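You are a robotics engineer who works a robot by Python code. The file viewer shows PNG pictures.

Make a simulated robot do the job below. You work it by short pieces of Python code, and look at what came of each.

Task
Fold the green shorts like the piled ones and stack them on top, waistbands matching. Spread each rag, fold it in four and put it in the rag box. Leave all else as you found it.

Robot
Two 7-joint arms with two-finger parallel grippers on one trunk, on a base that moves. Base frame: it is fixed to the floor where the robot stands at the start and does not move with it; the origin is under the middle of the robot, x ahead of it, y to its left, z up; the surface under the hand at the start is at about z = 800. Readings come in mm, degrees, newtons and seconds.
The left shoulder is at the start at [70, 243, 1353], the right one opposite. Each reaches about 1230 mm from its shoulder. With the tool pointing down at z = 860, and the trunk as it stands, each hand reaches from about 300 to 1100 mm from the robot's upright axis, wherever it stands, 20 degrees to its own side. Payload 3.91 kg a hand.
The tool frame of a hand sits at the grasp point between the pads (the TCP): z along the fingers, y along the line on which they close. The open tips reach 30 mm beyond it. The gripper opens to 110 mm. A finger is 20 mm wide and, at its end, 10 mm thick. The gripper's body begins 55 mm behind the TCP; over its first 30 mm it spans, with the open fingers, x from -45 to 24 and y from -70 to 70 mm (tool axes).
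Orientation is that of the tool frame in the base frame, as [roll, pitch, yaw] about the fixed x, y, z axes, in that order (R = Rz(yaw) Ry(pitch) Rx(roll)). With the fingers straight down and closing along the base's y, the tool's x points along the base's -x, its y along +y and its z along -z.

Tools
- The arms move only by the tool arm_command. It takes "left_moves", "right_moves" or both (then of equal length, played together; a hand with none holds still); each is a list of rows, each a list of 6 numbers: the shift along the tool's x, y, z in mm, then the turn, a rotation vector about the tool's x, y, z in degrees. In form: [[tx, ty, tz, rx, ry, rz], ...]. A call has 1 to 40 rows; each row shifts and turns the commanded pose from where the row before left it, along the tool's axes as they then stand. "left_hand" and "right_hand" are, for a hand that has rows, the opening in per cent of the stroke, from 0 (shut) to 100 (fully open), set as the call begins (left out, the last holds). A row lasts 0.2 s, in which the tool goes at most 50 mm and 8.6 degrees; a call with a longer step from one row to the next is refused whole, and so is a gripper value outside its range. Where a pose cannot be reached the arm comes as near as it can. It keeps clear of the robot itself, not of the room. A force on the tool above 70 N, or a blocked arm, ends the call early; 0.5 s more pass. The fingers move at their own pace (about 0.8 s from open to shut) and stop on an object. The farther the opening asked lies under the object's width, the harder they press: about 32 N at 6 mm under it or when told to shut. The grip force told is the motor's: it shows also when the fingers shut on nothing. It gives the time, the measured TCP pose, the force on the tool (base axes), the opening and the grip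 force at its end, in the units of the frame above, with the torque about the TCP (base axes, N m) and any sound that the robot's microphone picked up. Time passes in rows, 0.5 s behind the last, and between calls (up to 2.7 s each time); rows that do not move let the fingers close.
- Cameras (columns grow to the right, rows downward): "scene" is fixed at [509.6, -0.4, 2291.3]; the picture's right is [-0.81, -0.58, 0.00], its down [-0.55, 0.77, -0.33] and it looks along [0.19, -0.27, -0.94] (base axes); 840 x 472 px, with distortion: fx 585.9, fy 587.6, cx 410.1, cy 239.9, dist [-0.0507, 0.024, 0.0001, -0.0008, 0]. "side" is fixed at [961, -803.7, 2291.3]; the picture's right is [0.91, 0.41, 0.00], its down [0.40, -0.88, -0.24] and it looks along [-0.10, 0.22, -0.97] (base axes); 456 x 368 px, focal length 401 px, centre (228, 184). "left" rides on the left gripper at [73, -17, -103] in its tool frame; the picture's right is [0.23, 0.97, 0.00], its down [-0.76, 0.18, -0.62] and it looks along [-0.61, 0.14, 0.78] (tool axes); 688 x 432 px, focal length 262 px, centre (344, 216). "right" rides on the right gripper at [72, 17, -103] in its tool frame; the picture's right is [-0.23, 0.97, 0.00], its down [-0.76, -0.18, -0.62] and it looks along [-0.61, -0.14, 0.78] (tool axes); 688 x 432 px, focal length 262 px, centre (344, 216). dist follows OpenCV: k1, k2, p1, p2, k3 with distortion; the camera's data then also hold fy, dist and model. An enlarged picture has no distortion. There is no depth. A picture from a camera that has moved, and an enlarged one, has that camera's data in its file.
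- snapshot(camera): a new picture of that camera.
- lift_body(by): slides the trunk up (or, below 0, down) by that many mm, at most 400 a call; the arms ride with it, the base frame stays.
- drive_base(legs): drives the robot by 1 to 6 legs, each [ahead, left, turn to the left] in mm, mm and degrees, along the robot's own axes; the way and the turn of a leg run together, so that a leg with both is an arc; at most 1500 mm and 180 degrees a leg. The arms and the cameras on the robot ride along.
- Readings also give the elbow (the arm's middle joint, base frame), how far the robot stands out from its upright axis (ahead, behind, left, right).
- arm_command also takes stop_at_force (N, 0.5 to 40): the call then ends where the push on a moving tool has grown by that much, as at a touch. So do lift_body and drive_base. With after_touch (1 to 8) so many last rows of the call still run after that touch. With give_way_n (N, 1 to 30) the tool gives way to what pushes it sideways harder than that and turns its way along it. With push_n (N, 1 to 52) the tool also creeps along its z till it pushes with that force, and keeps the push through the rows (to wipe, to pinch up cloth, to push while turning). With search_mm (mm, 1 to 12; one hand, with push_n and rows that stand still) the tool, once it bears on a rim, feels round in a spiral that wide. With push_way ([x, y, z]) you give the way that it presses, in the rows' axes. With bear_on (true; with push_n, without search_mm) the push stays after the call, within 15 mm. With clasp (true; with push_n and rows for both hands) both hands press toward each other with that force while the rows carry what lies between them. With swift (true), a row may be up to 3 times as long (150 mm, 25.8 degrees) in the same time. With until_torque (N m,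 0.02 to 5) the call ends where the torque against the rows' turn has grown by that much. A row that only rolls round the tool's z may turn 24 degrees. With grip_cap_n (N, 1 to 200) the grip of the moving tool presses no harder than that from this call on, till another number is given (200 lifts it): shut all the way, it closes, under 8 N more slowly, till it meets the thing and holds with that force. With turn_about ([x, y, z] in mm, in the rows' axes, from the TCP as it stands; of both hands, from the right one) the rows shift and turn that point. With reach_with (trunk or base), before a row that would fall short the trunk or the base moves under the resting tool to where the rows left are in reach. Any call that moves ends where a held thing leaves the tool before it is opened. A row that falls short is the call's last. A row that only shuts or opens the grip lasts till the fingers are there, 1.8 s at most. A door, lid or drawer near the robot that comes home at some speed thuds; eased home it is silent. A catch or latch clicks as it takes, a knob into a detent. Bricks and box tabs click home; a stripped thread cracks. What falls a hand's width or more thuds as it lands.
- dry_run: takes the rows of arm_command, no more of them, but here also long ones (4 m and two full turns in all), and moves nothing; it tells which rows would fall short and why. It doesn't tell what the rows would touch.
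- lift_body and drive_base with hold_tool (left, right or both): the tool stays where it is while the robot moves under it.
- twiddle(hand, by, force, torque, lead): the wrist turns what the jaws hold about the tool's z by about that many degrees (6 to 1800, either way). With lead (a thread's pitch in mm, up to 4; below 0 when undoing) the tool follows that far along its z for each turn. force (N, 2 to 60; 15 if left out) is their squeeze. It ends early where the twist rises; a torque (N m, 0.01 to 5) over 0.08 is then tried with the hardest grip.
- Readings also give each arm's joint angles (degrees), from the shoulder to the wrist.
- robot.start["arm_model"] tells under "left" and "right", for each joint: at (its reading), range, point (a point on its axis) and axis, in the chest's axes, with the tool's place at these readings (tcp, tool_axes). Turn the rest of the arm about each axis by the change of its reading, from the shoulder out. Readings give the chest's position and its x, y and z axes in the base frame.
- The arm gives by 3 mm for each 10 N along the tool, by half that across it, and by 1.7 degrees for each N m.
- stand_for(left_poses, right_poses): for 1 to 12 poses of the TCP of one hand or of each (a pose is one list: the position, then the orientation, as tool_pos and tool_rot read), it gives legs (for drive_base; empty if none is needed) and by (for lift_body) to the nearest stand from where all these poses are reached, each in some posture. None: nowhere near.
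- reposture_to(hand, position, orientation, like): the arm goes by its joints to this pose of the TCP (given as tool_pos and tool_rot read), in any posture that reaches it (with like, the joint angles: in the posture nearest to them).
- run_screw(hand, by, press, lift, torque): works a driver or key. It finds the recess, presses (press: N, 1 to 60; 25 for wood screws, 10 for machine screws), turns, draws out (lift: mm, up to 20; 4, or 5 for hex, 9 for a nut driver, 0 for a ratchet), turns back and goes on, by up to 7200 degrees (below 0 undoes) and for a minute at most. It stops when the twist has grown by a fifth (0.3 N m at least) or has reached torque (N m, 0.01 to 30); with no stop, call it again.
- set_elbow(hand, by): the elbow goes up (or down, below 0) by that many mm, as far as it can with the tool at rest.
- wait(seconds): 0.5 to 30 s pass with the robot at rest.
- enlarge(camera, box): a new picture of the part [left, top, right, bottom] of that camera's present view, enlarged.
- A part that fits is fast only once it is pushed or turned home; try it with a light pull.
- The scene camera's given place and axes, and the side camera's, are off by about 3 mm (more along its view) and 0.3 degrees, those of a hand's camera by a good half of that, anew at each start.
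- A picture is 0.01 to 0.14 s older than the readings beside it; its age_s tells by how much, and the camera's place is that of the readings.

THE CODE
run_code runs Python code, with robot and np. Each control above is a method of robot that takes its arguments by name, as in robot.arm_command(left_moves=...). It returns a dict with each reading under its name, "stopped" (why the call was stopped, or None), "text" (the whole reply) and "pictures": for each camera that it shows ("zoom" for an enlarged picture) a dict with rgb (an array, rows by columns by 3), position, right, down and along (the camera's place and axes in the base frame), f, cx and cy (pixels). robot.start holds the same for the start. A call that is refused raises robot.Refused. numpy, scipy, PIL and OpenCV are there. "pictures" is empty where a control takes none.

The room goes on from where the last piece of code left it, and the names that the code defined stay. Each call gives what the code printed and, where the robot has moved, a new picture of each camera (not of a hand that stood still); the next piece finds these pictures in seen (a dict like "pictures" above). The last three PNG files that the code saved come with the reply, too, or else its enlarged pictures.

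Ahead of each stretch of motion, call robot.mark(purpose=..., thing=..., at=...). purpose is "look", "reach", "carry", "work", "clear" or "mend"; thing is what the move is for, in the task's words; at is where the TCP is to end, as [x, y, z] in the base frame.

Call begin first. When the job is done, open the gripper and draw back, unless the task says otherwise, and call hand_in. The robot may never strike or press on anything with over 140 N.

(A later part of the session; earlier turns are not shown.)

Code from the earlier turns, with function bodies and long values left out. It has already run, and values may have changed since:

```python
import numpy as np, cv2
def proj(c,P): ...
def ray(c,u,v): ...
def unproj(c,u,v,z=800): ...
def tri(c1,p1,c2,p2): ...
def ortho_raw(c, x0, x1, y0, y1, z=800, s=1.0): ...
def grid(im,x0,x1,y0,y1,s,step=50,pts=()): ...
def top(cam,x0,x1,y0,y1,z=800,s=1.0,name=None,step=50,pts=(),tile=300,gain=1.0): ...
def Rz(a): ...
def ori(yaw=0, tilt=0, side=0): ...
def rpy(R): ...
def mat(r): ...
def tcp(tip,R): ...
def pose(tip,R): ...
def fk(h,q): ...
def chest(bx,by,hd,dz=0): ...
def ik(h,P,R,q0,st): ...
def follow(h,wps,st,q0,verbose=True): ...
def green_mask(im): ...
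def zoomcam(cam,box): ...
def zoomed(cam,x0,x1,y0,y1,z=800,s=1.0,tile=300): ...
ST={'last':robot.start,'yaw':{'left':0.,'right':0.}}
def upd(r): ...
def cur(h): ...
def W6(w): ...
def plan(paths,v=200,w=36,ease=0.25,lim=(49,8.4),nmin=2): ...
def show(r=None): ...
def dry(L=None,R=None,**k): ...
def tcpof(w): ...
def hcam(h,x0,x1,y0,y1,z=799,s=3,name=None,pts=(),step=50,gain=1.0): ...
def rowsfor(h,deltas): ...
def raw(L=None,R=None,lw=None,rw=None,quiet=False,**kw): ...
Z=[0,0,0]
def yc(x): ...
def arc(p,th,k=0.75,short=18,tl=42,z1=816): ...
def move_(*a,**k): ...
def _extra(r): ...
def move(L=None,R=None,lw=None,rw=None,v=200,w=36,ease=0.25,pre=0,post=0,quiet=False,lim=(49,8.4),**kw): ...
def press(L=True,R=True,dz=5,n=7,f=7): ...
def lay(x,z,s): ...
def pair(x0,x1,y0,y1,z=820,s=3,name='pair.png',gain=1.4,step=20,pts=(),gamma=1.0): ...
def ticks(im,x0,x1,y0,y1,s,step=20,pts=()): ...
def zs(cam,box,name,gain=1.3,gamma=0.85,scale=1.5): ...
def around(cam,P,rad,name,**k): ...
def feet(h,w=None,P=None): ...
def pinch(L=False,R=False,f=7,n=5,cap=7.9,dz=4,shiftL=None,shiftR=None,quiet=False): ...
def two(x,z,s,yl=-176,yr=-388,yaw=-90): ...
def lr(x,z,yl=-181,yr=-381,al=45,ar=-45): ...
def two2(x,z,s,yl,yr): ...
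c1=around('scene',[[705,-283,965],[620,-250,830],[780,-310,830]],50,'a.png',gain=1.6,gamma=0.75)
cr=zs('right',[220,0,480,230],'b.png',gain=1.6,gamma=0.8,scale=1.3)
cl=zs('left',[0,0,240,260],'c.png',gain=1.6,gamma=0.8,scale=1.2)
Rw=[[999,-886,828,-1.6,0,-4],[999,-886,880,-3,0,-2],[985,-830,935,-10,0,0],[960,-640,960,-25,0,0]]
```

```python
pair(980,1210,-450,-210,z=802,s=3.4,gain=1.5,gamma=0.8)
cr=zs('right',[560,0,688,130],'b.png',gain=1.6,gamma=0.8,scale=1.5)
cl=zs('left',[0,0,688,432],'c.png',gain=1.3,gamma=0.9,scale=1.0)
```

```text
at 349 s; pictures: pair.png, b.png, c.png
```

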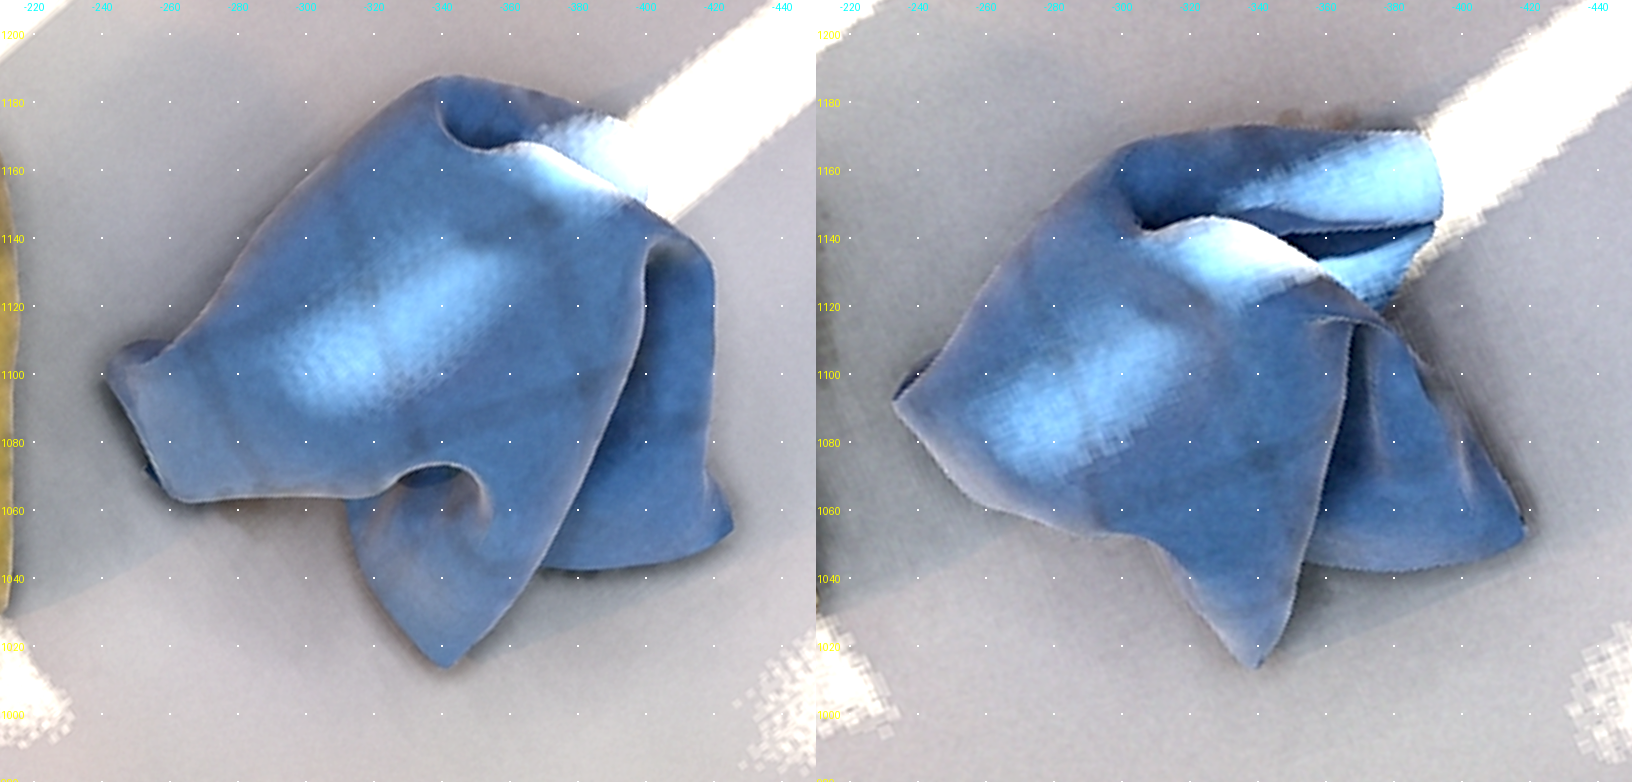

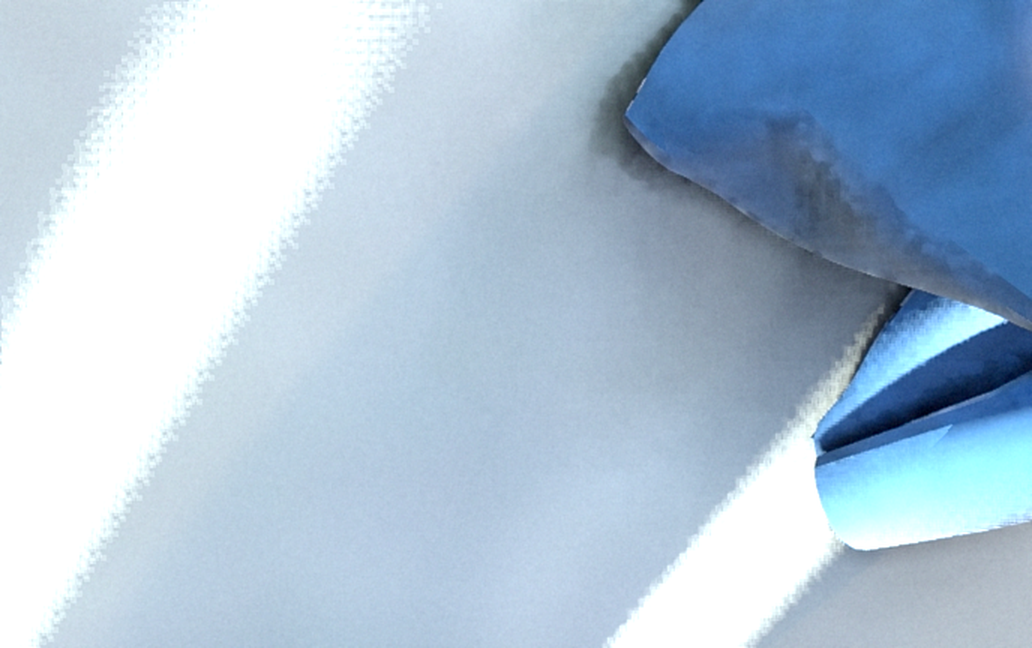

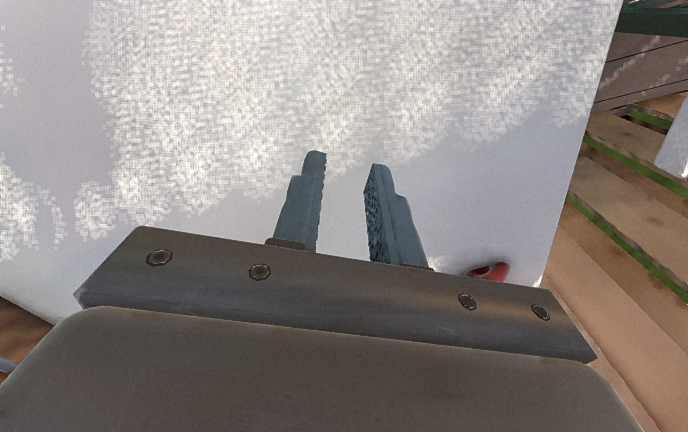

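```python
Rw=[[1000,-430,930,-8,0,0],[1028,-345,880,0,0,0],[1033,-338,850,0,0,0]]
robot.mark(purpose='reach',thing='blue rag',at=tcpof([1033,-338,804,0,0,0]))
move(R=Rw,rw=48,v=220)
cr=zs('right',[200,40,520,280],'b.png',gain=1.4,gamma=0.85,scale=1.4)
```

```text
left tip [760.5 -19.6 929.2 -30.    0.4   0.2] w 24.3 grip 0.1 F [0.3, -0.3, 0.0] q [ 65.  64. -85. 123.  71. -81.  31.] elb [478.0, 389.0, 1244.0]
right tip [1033.5 -337.9  852.     0.1   -0.1   -0.4] w 48.0 grip 0.1 F [-0.6, -0.4, 0.5] q [  72.   21.  -92.   75. -104.   77. -124.] elb [719.0, -724.0, 1195.0]
t 352.0 base [157.4, -321.0, -0.4] stopped None
at 352 s; pictures: scene, right, side, b.png
```

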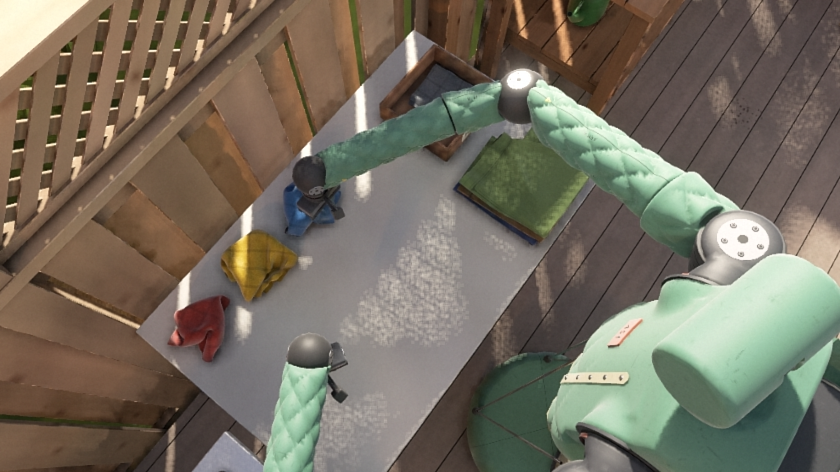

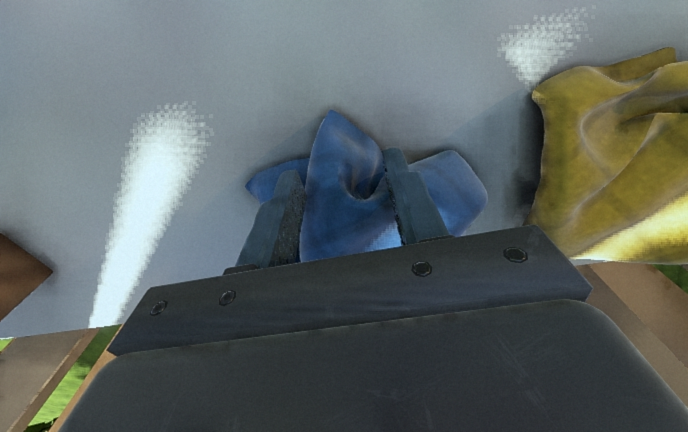

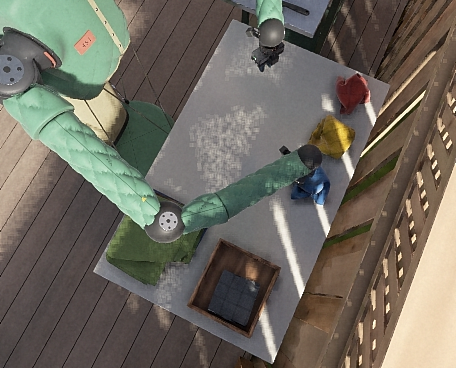

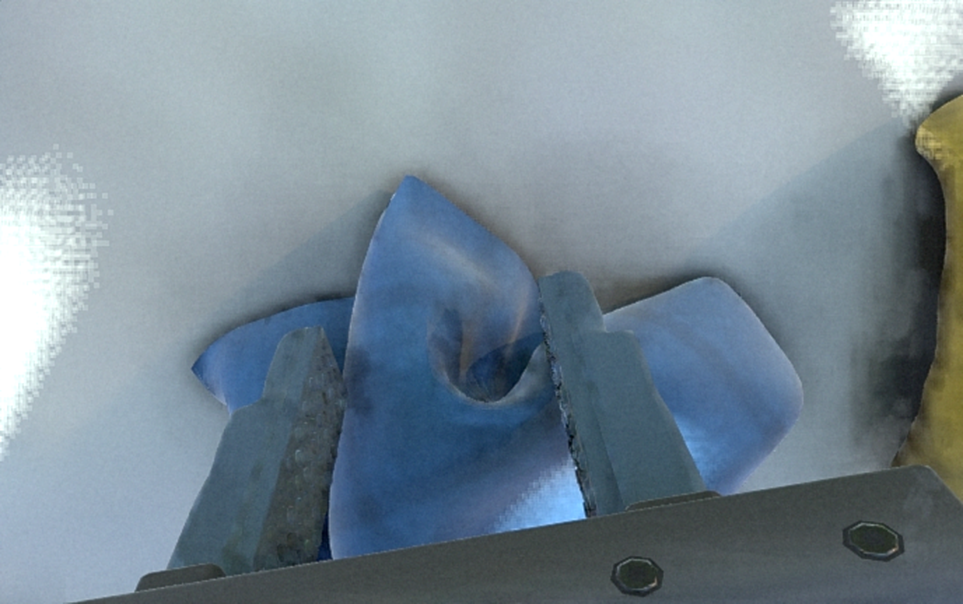

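```python
move(R=[[1030,-338,804]+[0,0,0]],v=100,quiet=True)
raw(R=[Z]*2,rw=0,grip_cap_n=30)
if ST['last']['right_opening']>1 if 'right_opening' in ST['last'] else True:
    Rw=[[1015,-337,845,0,0,0],[900,-320,960,0,0,0],[750,-300,1060,0,0,0],[690,-290,1090,0,0,0]]
    robot.mark(purpose='carry',thing='blue rag',at=tcpof(Rw[-1]))
    move(R=Rw,v=200)
    c1=around('scene',[[690,-290,1090],[620,-220,800],[780,-360,800]],70,'a.png',gain=1.5,gamma=0.8)
    cr=zs('right',[200,0,480,230],'b.png',gain=1.5,gamma=0.8,scale=1.3)
    cl=zs('left',[0,0,300,280],'c.png',gain=1.5,gamma=0.8,scale=1.2)
```

```text
left tip [760.4 -19.5 929.1 -30.    0.4   0.2] w 24.3 grip 0.0 F [0.3, -0.4, 0.0] q [ 65.  64. -85. 123.  71. -81.  31.] elb [479.0, 388.0, 1244.0]
right tip [1029.6 -337.3  804.8    0.1    0.1    0.4] w 3.8 grip 20.2 F [-0.1, -0.3, 2.5] q [  70.   19.  -93.   72. -106.   75. -125.] elb [715.0, -710.0, 1173.0]
t 355.9 base [157.4, -321.0, -0.4] stopped None
left tip [760.5 -19.7 929.1 -30.    0.4   0.2] w 24.3 grip 0.0 F [0.4, -0.6, 0.2] q [ 65.  64. -85. 123.  71. -81.  30.] elb [479.0, 388.0, 1243.0]
right tip [ 690.  -291.8 1089.3    0.1    0.1   -0.2] w 3.8 grip 20.0 F [-0.1, -0.4, 0.3] q [ 81.  29. -86. 128. -97.  94. -82.] elb [712.0, -794.0, 1282.0]
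t 359.0 base [157.4, -321.0, -0.4] stopped None
at 360 s; pictures: scene, right, side, a.png, b.png, c.png
```

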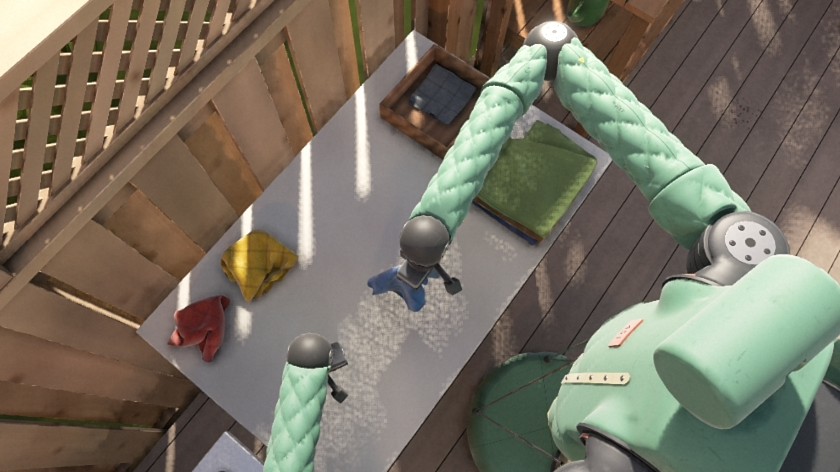

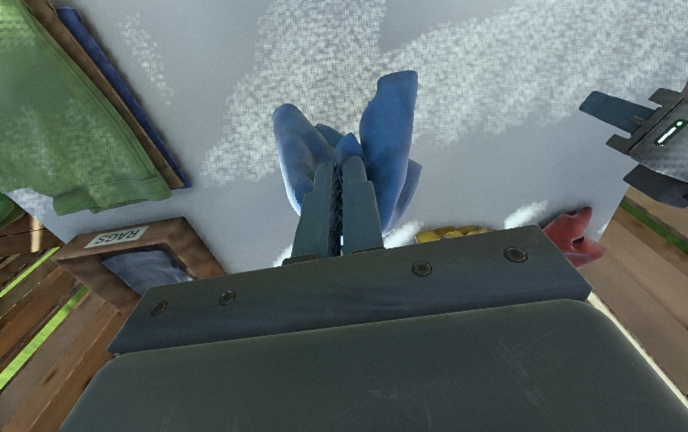

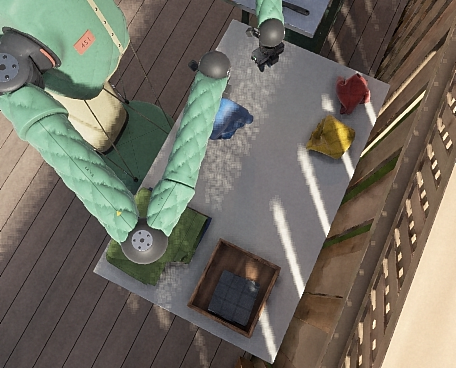

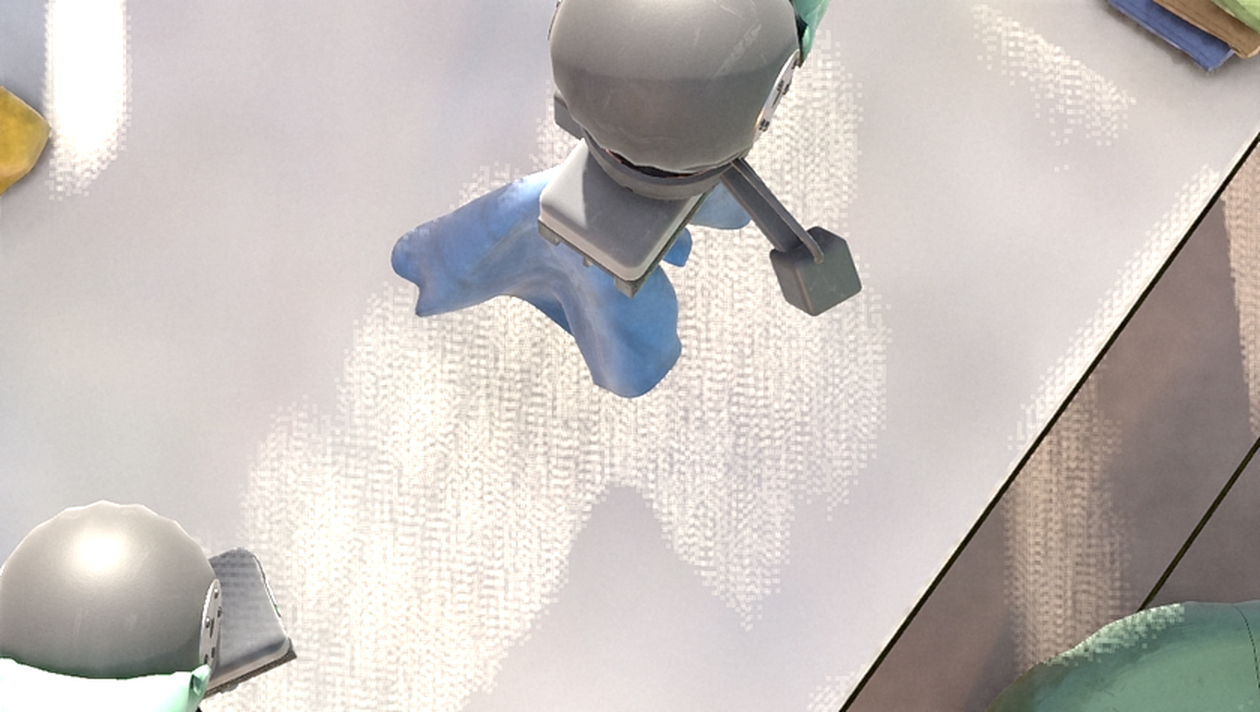

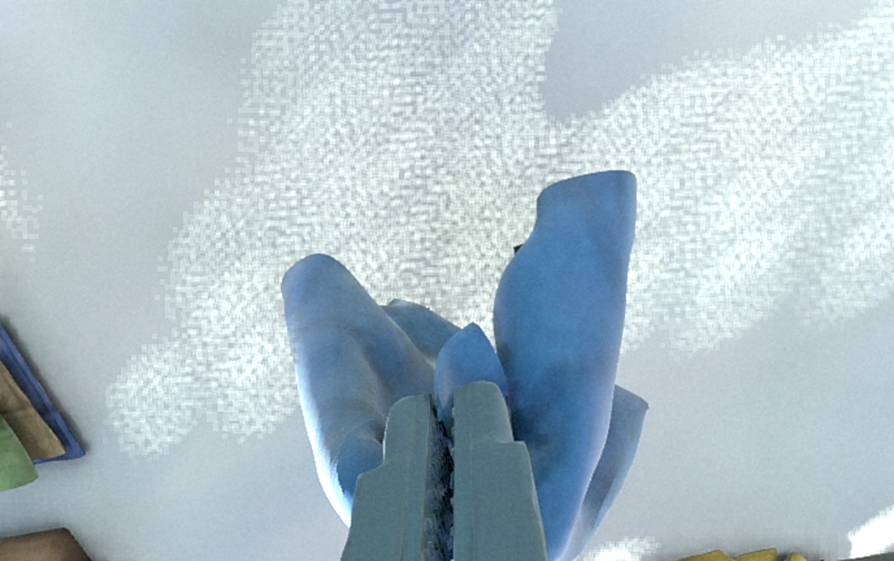

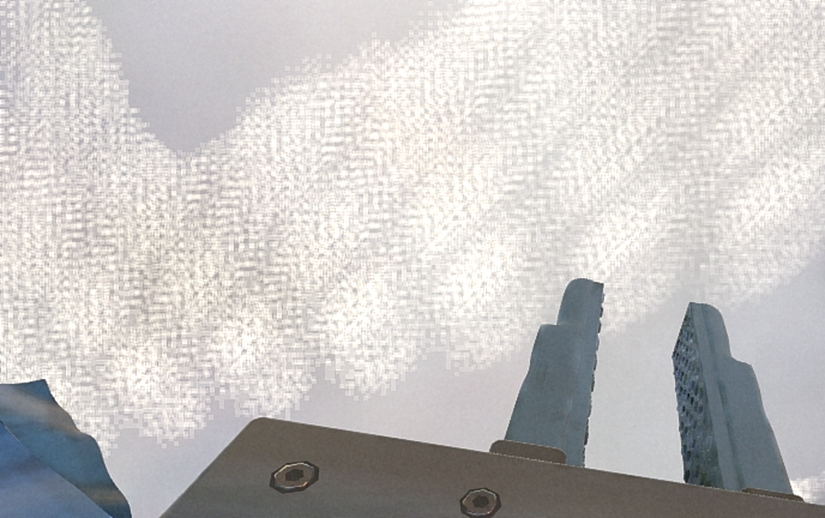

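```python
print(tri(c1,(420,315),cr,(647,404)))
print(tri(c1,(630,395),cr,(630,175)), tri(c1,(680,350),cr,(540,190)))
print(tri(c1,(748,222),cr,(300,258)), tri(c1,(685,264),cr,(395,300)))
Rw=[[690,-292,1040,0,12,0],[730,-292,975,0,25,0],[820,-292,905,0,32,0],[910,-292,850,0,32,0],[975,-292,822,0,28,0]]
dry(R=Rw)
```

```text
(array([ 776.52, -219.51,  951.18]), np.float64(1.904207159724358))
(array([ 664.24, -234.46, 1017.25]), np.float64(3.643946813699362)) (array([ 657.33, -261.14, 1034.13]), np.float64(0.9594652547619501))
(array([ 675.51, -348.77,  959.07]), np.float64(4.343813306233486)) (array([ 685.3 , -308.07,  997.61]), np.float64(10.015809872106216))
13 every row is in reach
at 360 s; pictures: scene, side
```

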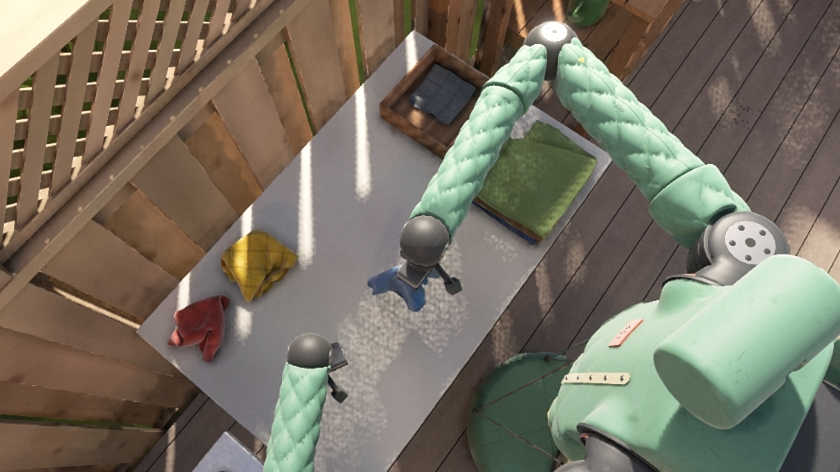

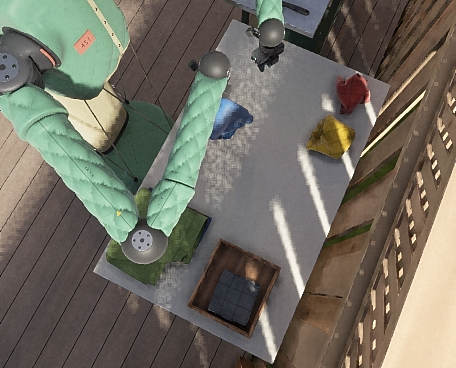

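```python
Rw=[[680,-292,1010,0,18,0],[705,-292,945,0,30,0],[790,-292,905,0,36,0],[880,-292,860,0,36,0],[950,-292,824,0,32,0]]
robot.mark(purpose='work',thing='blue rag',at=tcpof(Rw[-1]))
move(R=Rw,v=160)
pair(660,1020,-480,-100,z=810,s=2.1,gain=1.5,gamma=0.8)
```

```text
left tip [760.5 -19.5 929.1 -30.    0.4   0.2] w 24.3 grip 0.0 F [0.1, -0.7, 0.0] q [ 65.  64. -85. 123.  71. -81.  31.] elb [479.0, 388.0, 1244.0]
right tip [ 950.7 -291.6  824.5   -0.4   31.9    0.3] w 3.8 grip 19.5 F [-0.1, -0.7, 0.9] q [  68.   12.  -90.   61.  -83.   96. -131.] elb [723.0, -643.0, 1155.0]
t 363.4 base [157.4, -321.0, -0.4] stopped None
at 364 s; pictures: scene, right, side, pair.png
```

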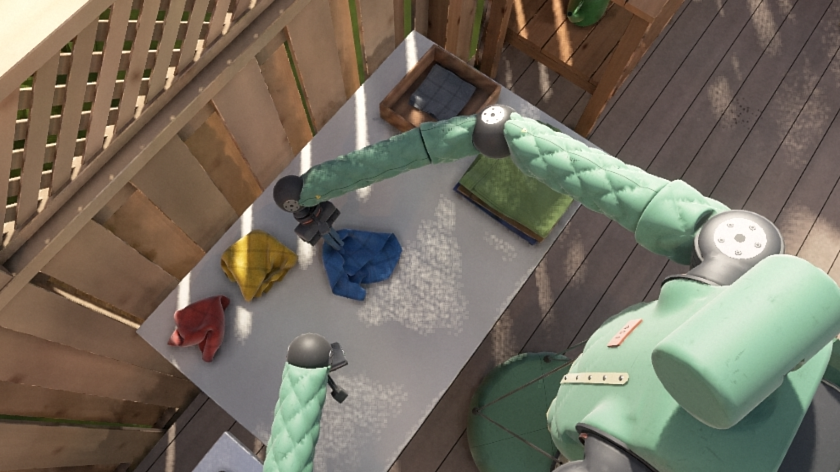

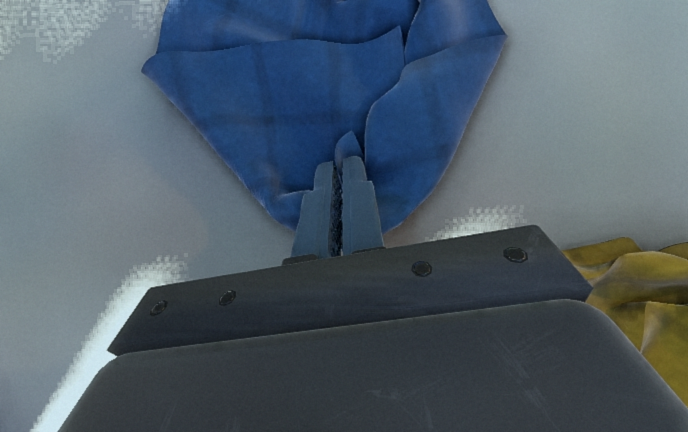

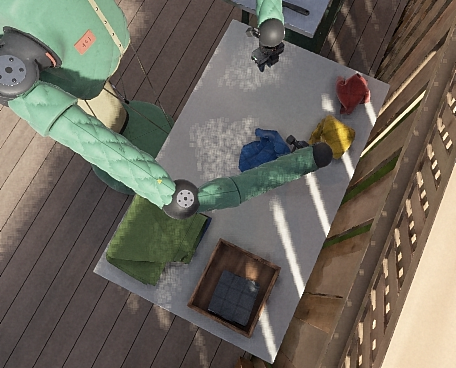

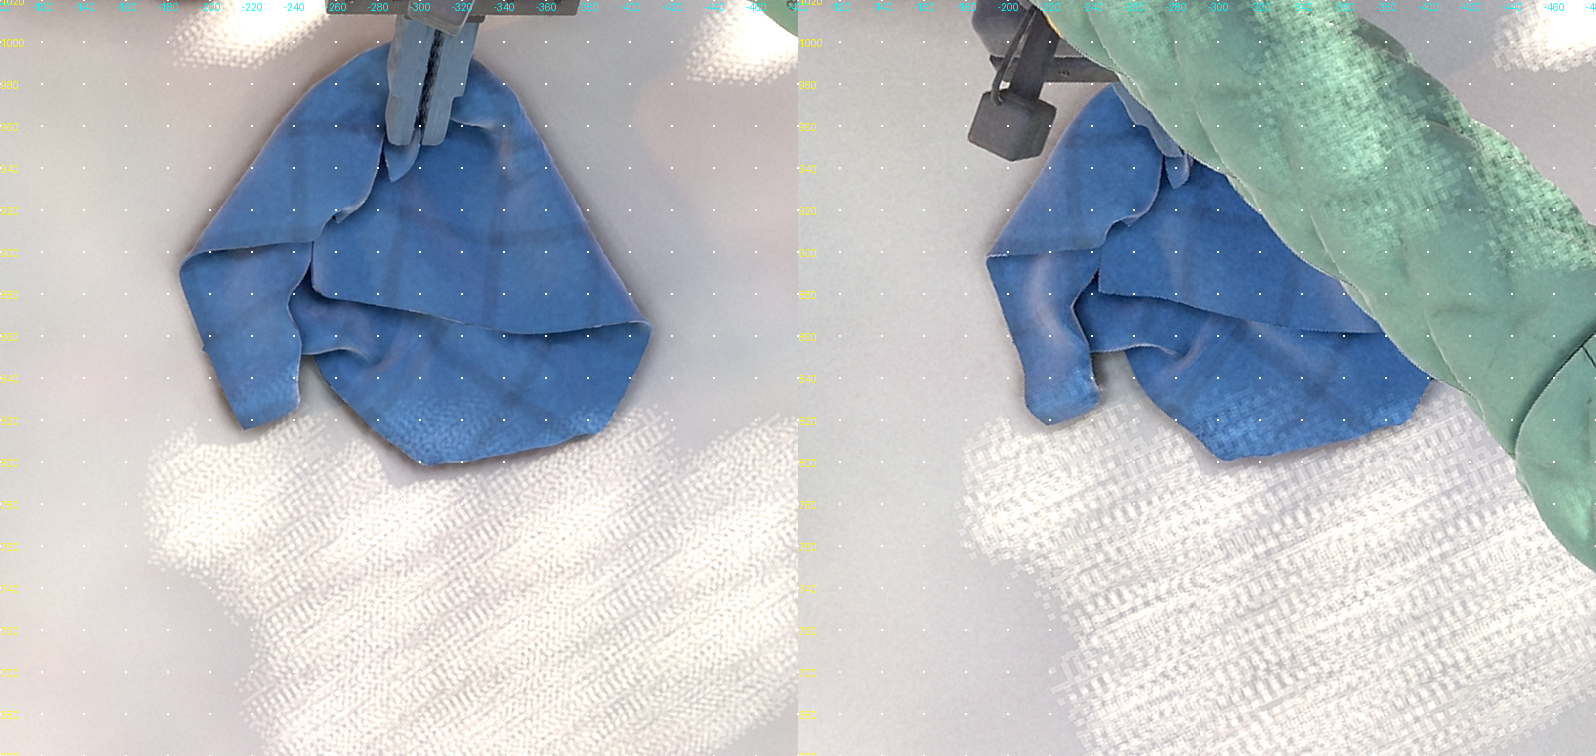

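```python
pair(780,1020,-430,-170,z=806,s=3.2,gain=1.9,gamma=0.8)
cr=zs('right',[120,0,530,250],'b.png',gain=2.0,gamma=0.8,scale=1.7)
cl=zs('left',[0,200,260,432],'c.png',gain=1.9,gamma=0.8,scale=1.4)
```

```text
at 364 s; pictures: pair.png, b.png, c.png
```

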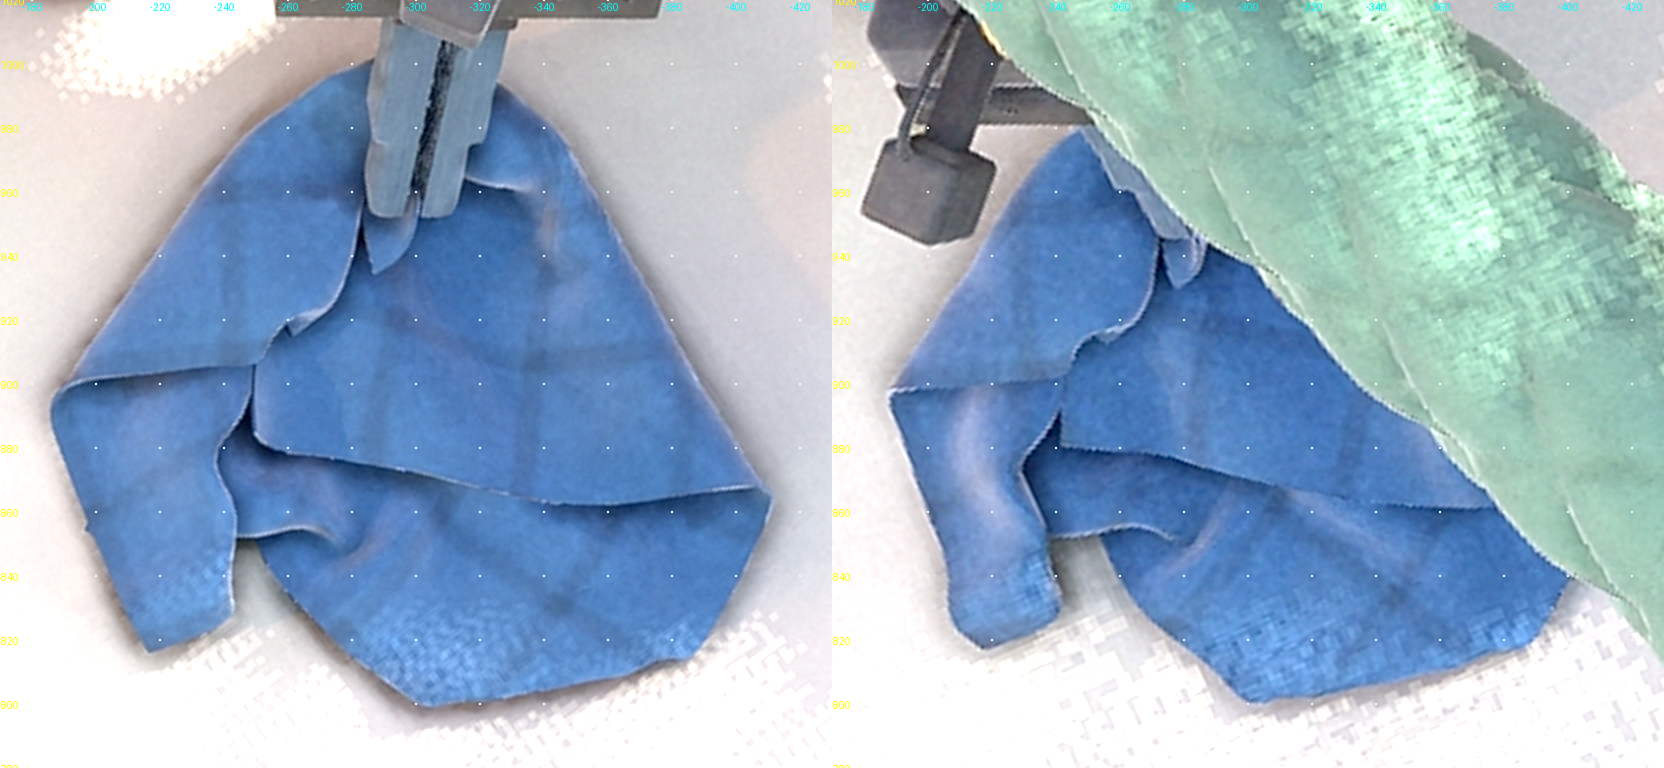

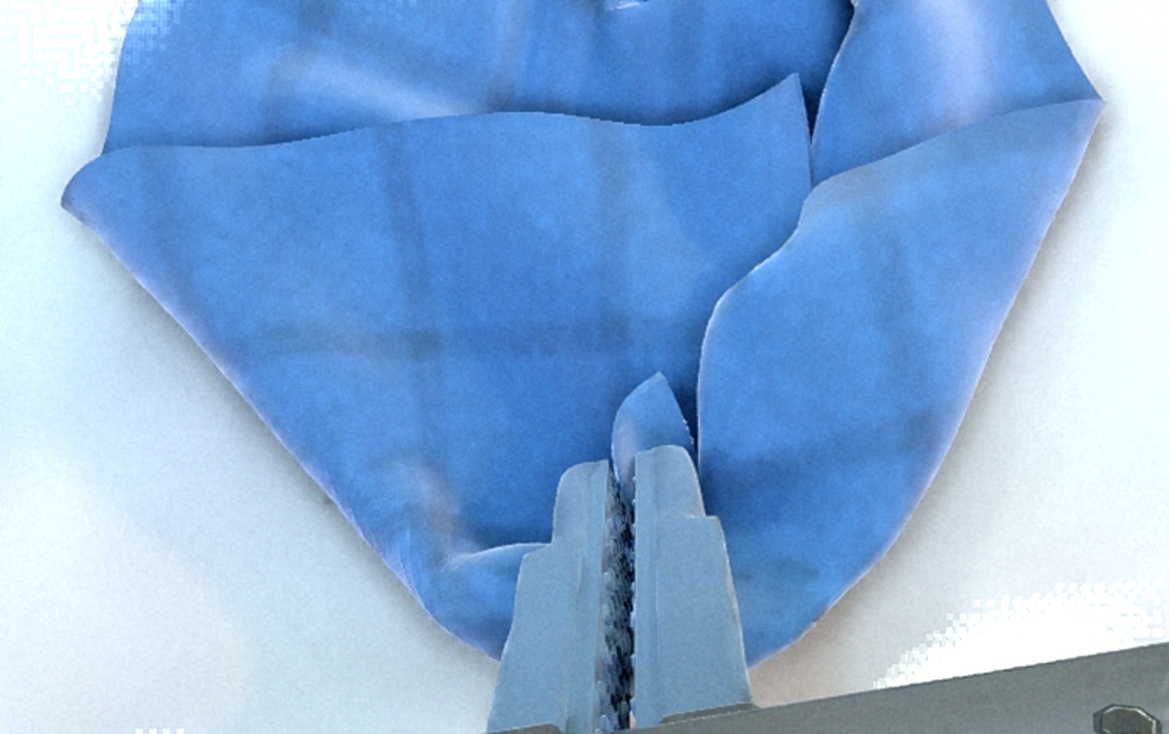

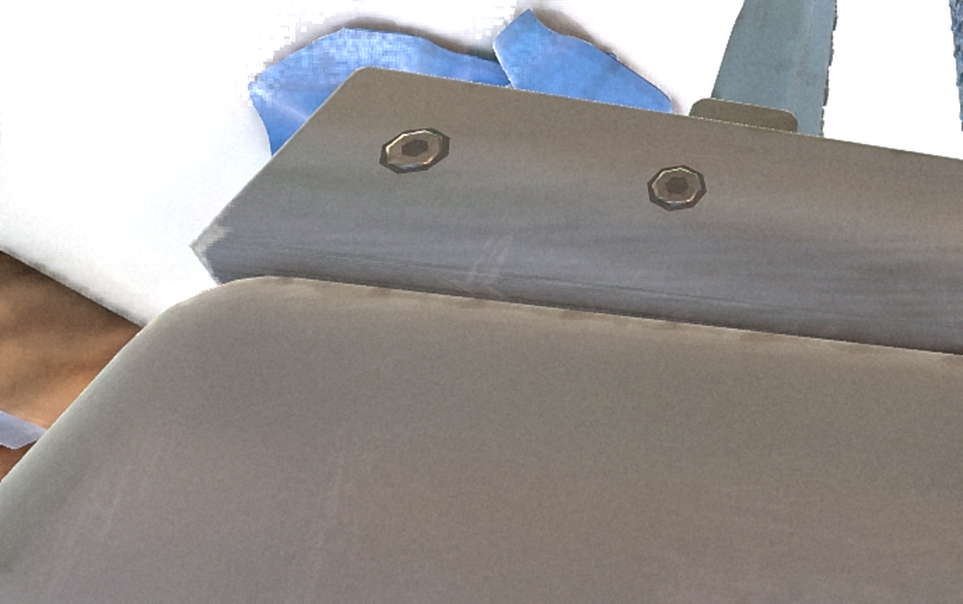

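```python
Rw=[[953,-292,829,0,32,0],[975,-296,875,0,26,0],[940,-350,925,-45,10,0],[890,-380,930,-90,0,0]]
robot.mark(purpose='clear',thing='blue rag',at=tcpof(Rw[-1]))
move(R=Rw,rw=36,pre=3,v=170,w=42)
pair(780,1040,-430,-170,z=810,s=3.0,gain=1.9,gamma=0.8)
cr=zs('right',[150,0,560,200],'b.png',gain=2.0,gamma=0.8,scale=1.7)
```

```text
left tip [760.4 -19.6 929.2 -30.    0.4   0.2] w 24.3 grip 0.1 F [0.4, -0.5, 0.1] q [ 65.  64. -85. 123.  71. -81.  30.] elb [478.0, 388.0, 1245.0]
right tip [ 890.2 -380.2  929.8  -89.8    0.4    0. ] w 35.8 grip 0.1 F [-0.2, -0.6, 0.4] q [  72.   34.  -89.  103. -107.   84.  -21.] elb [673.1, -836.0, 1215.0]
t 369.0 base [157.4, -321.0, -0.4] stopped None
at 369 s; pictures: scene, right, side, pair.png, b.png
```

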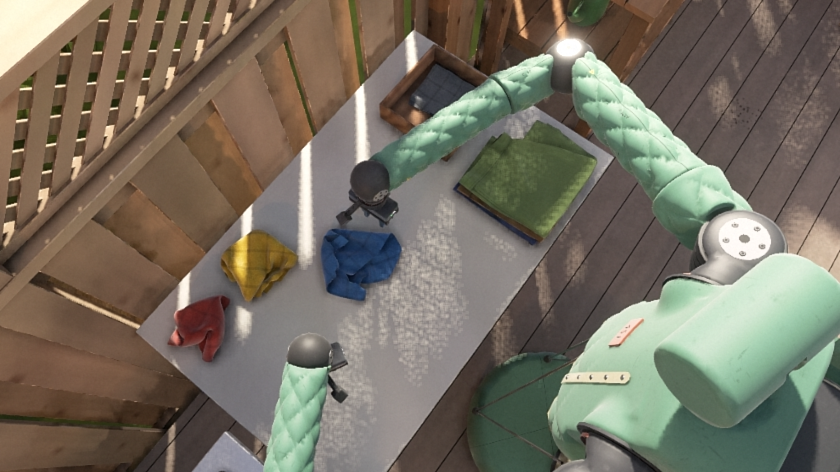

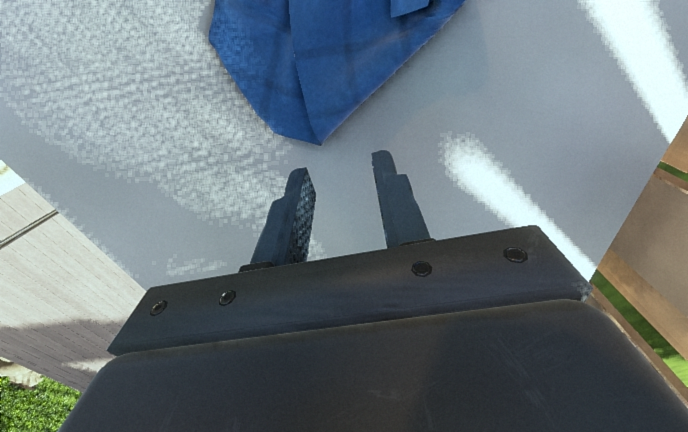

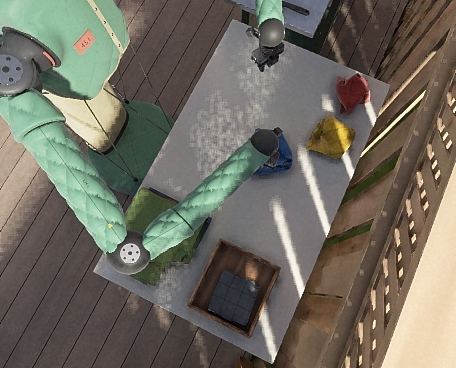

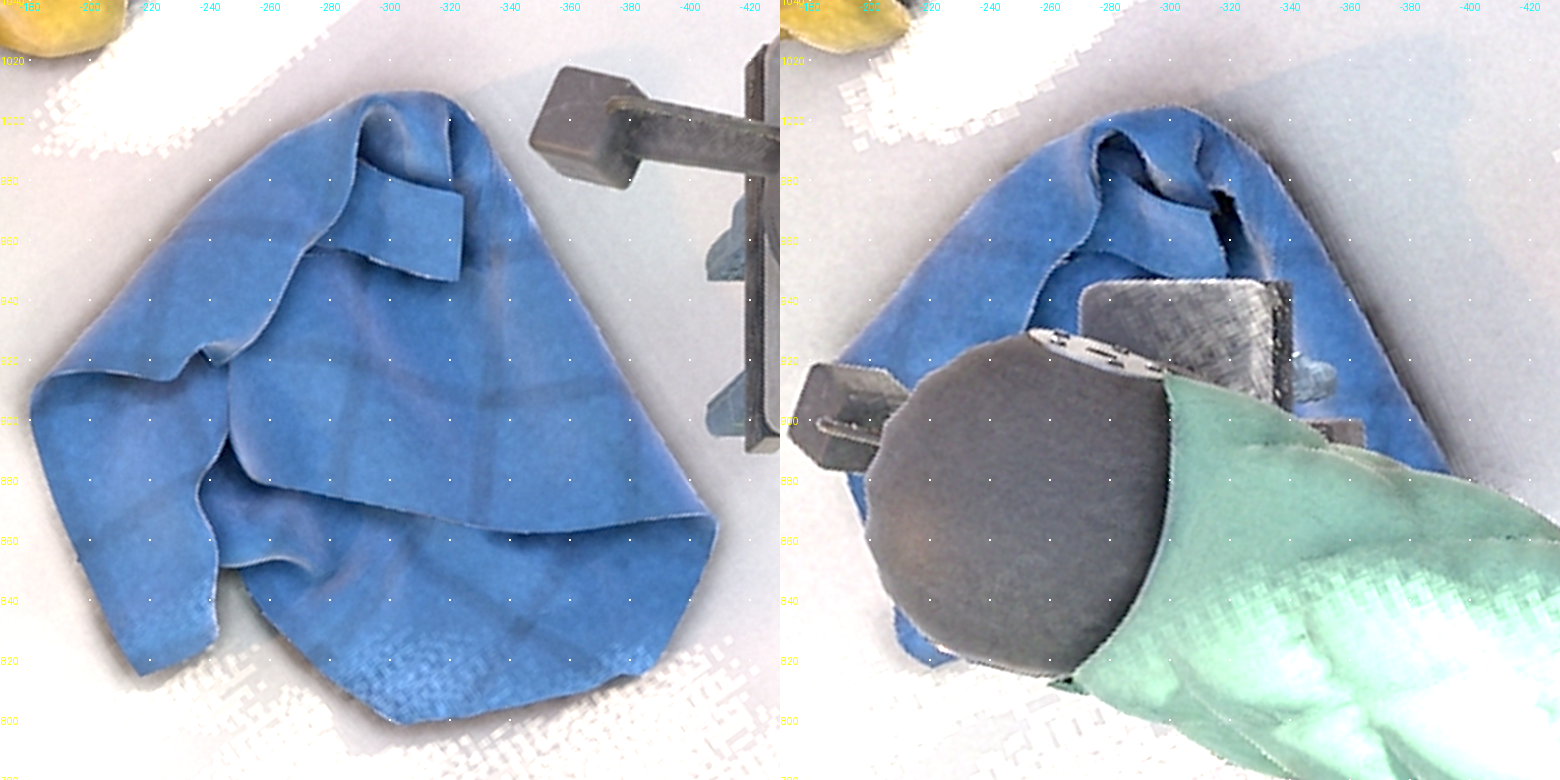

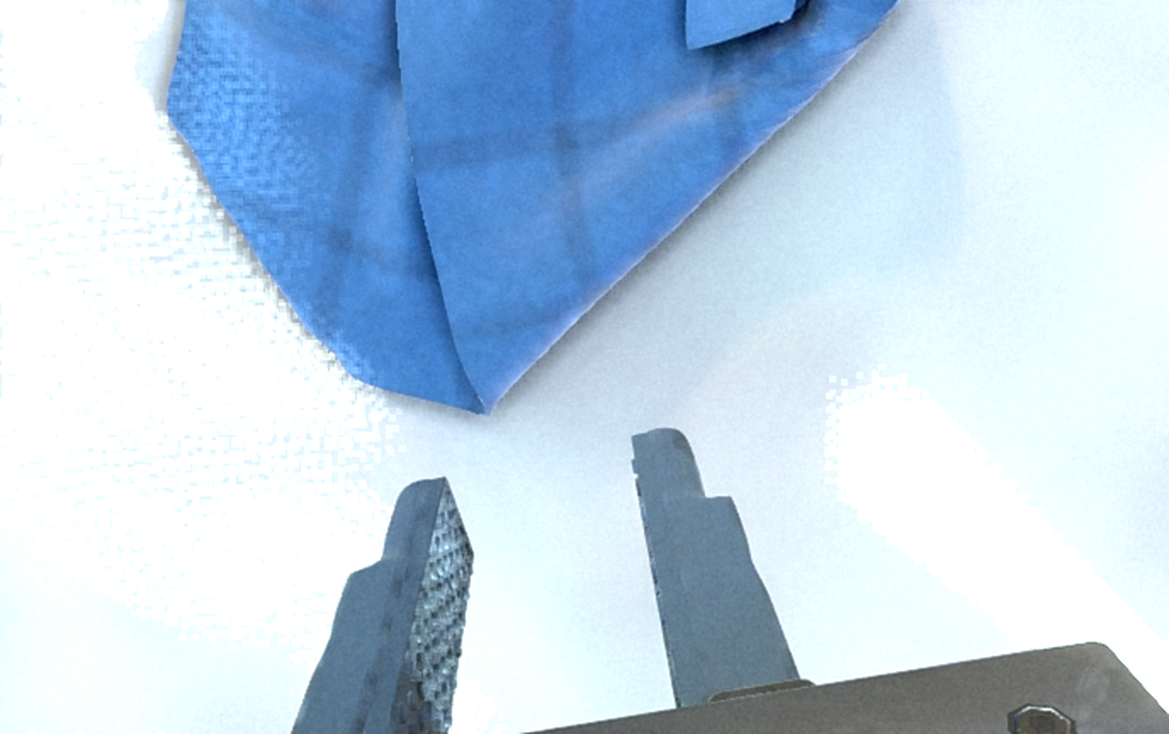

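```python
def rp(px,py,x1,y1,s,z,cam,off=0):
    # pixel of a pair picture -> ray (origin, point)
    P=np.array([x1-py/s,y1-(px-off)/s,z]); return P
def tri_pts(Pa,cama,Pb,camb):
    A=np.array(cama,float);B=np.array(camb,float); da=Pa-A; db=Pb-B
    da/=np.linalg.norm(da); db/=np.linalg.norm(db)
    t=np.linalg.lstsq(np.c_[da,-db],B-A,rcond=None)[0]; p=A+t[0]*da; q=B+t[1]*db
    return ((p+q)/2).round(1),round(float(np.linalg.norm(p-q)),1)
SC=robot.start['pictures']['scene']['position']; SD=robot.start['pictures']['side']['position']
def ss(a,b,z): return tri_pts(np.array([*a,z],float),SC,np.array([*b,z],float),SD)
def sh(a,z,c,uv): return tri_pts(np.array([*a,z],float),SC,np.array(unproj(c,uv[0],uv[1],z),float),c['position'])
print('K0',sh((946.5,-323),810,cr,(690,48)))
print('tab far',sh((975.5,-324),810,cr,(795,17)), ss((975.5,-324),(970,-314),810))
print('tab root',ss((987,-290),(981,-278),810), ss((956,-273),(953,-267),810))
print('far hump',ss((1003,-293),(996,-281),810))
print('K1',ss((883,-249),(881,-241),806))
print('fold end',sh((866,-409),810,cr,(487,410)))
```

```text
K0 (array([ 939.7, -319.1,  830.8]), 1.9)
tab far (array([ 964.6, -318.4,  838.3]), 4.0) (array([ 969.8, -320. ,  828.1]), 0.1)
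tab root (array([ 980.4, -285.7,  831.2]), 0.6) (array([ 952.9, -271. ,  820.7]), 0.3)
far hump (array([ 995.6, -288.7,  832. ]), 0.2)
K1 (array([ 880.8, -246.4,  818.7]), 2.1)
fold end (array([ 862.5, -403.8,  822.2]), 3.6)
at 369 s; pictures: none, as the robot has not moved
```

```python
Lw=[[880,-190,915,-70,0,0],[948,-295,875,-93,0,0],[954,-308,856,-95,0,0]]
Rw=[[860,-450,935,-90,0,0],[830,-510,940,-95,0,0],[825,-520,940,-95,0,0]]
robot.mark(purpose='reach',thing='blue rag',at=tcpof([954,-308,823,-95,0,0]))
move(L=Lw,R=Rw,lw=40,v=200,w=40)
cl=zs('left',[200,30,500,260],'b.png',gain=2.0,gamma=0.8,scale=1.6)
```

```text
left tip [ 954.6 -308.5  857.9  -95.1   -0.1   -0.1] w 40.3 grip 0.0 F [0.5, -0.6, 0.1] q [ 70.  26. -91.  89.  71. -80. -30.] elb [701.0, 121.0, 1183.0]
right tip [ 824.5 -520.   939.8  -95.1   -0.1   -0. ] w 35.8 grip 0.1 F [-0.4, -0.6, 0.4] q [  72.   50.  -90.  116. -107.   83.  -18.] elb [582.0, -956.0, 1239.0]
t 372.2 base [157.4, -321.0, -0.4] stopped None
at 372 s; pictures: scene, right, left, side, b.png
```

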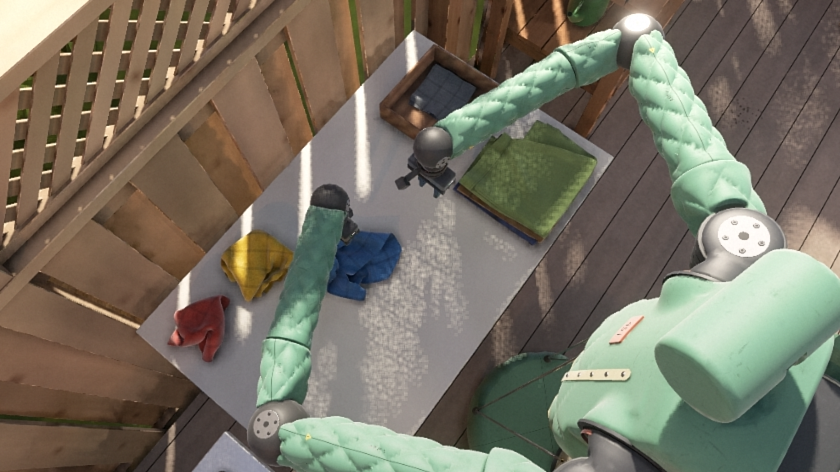

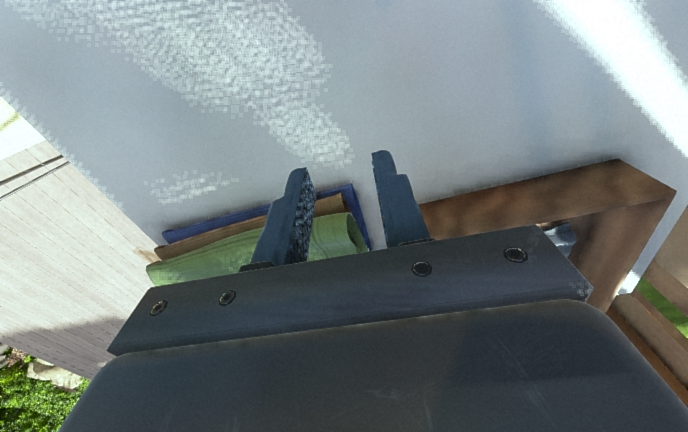

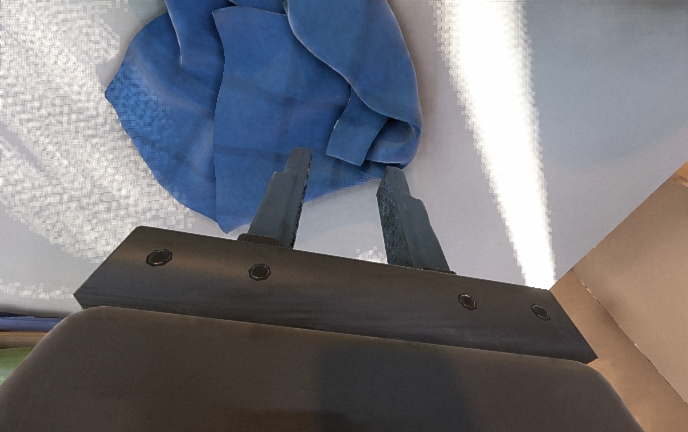

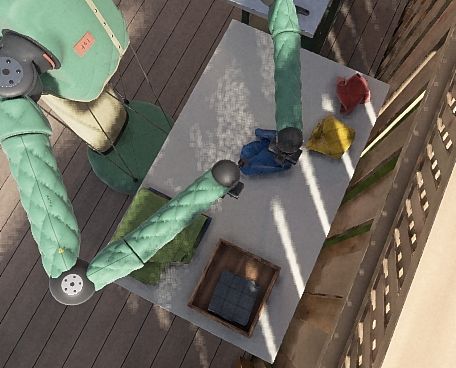

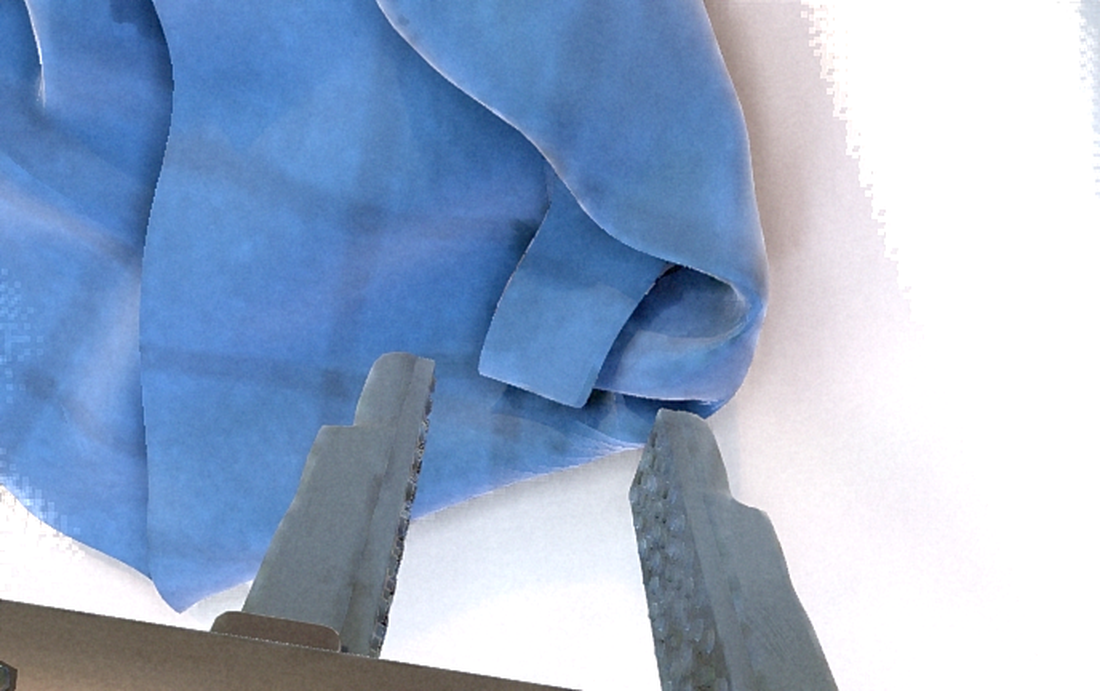

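```python
print('K0',sh((946.5,-323),810,cl,(481,374)), tri(cr,(690,48),cl,(481,374)))
print('far',sh((975.5,-324),810,cl,(583,407)))
print('root',sh((987,-290),810,cl,(668,268)), sh((956,-273),810,cl,(548,205)))
cl2=zs('left',[315,105,410,180],'b.png',gain=2.2,gamma=0.8,scale=1.6)
```

```text
K0 (array([ 944.8, -321.3,  812.1]), 3.1) (array([ 942.89, -320.99,  809.27]), np.float64(1.922292105524595))
far (array([ 969.6, -320. ,  824.5]), 2.9)
root (array([ 981.6, -286.4,  823.2]), 2.9) (array([ 952.7, -273.2,  824.3]), 5.8)
at 372 s; pictures: b.png
```

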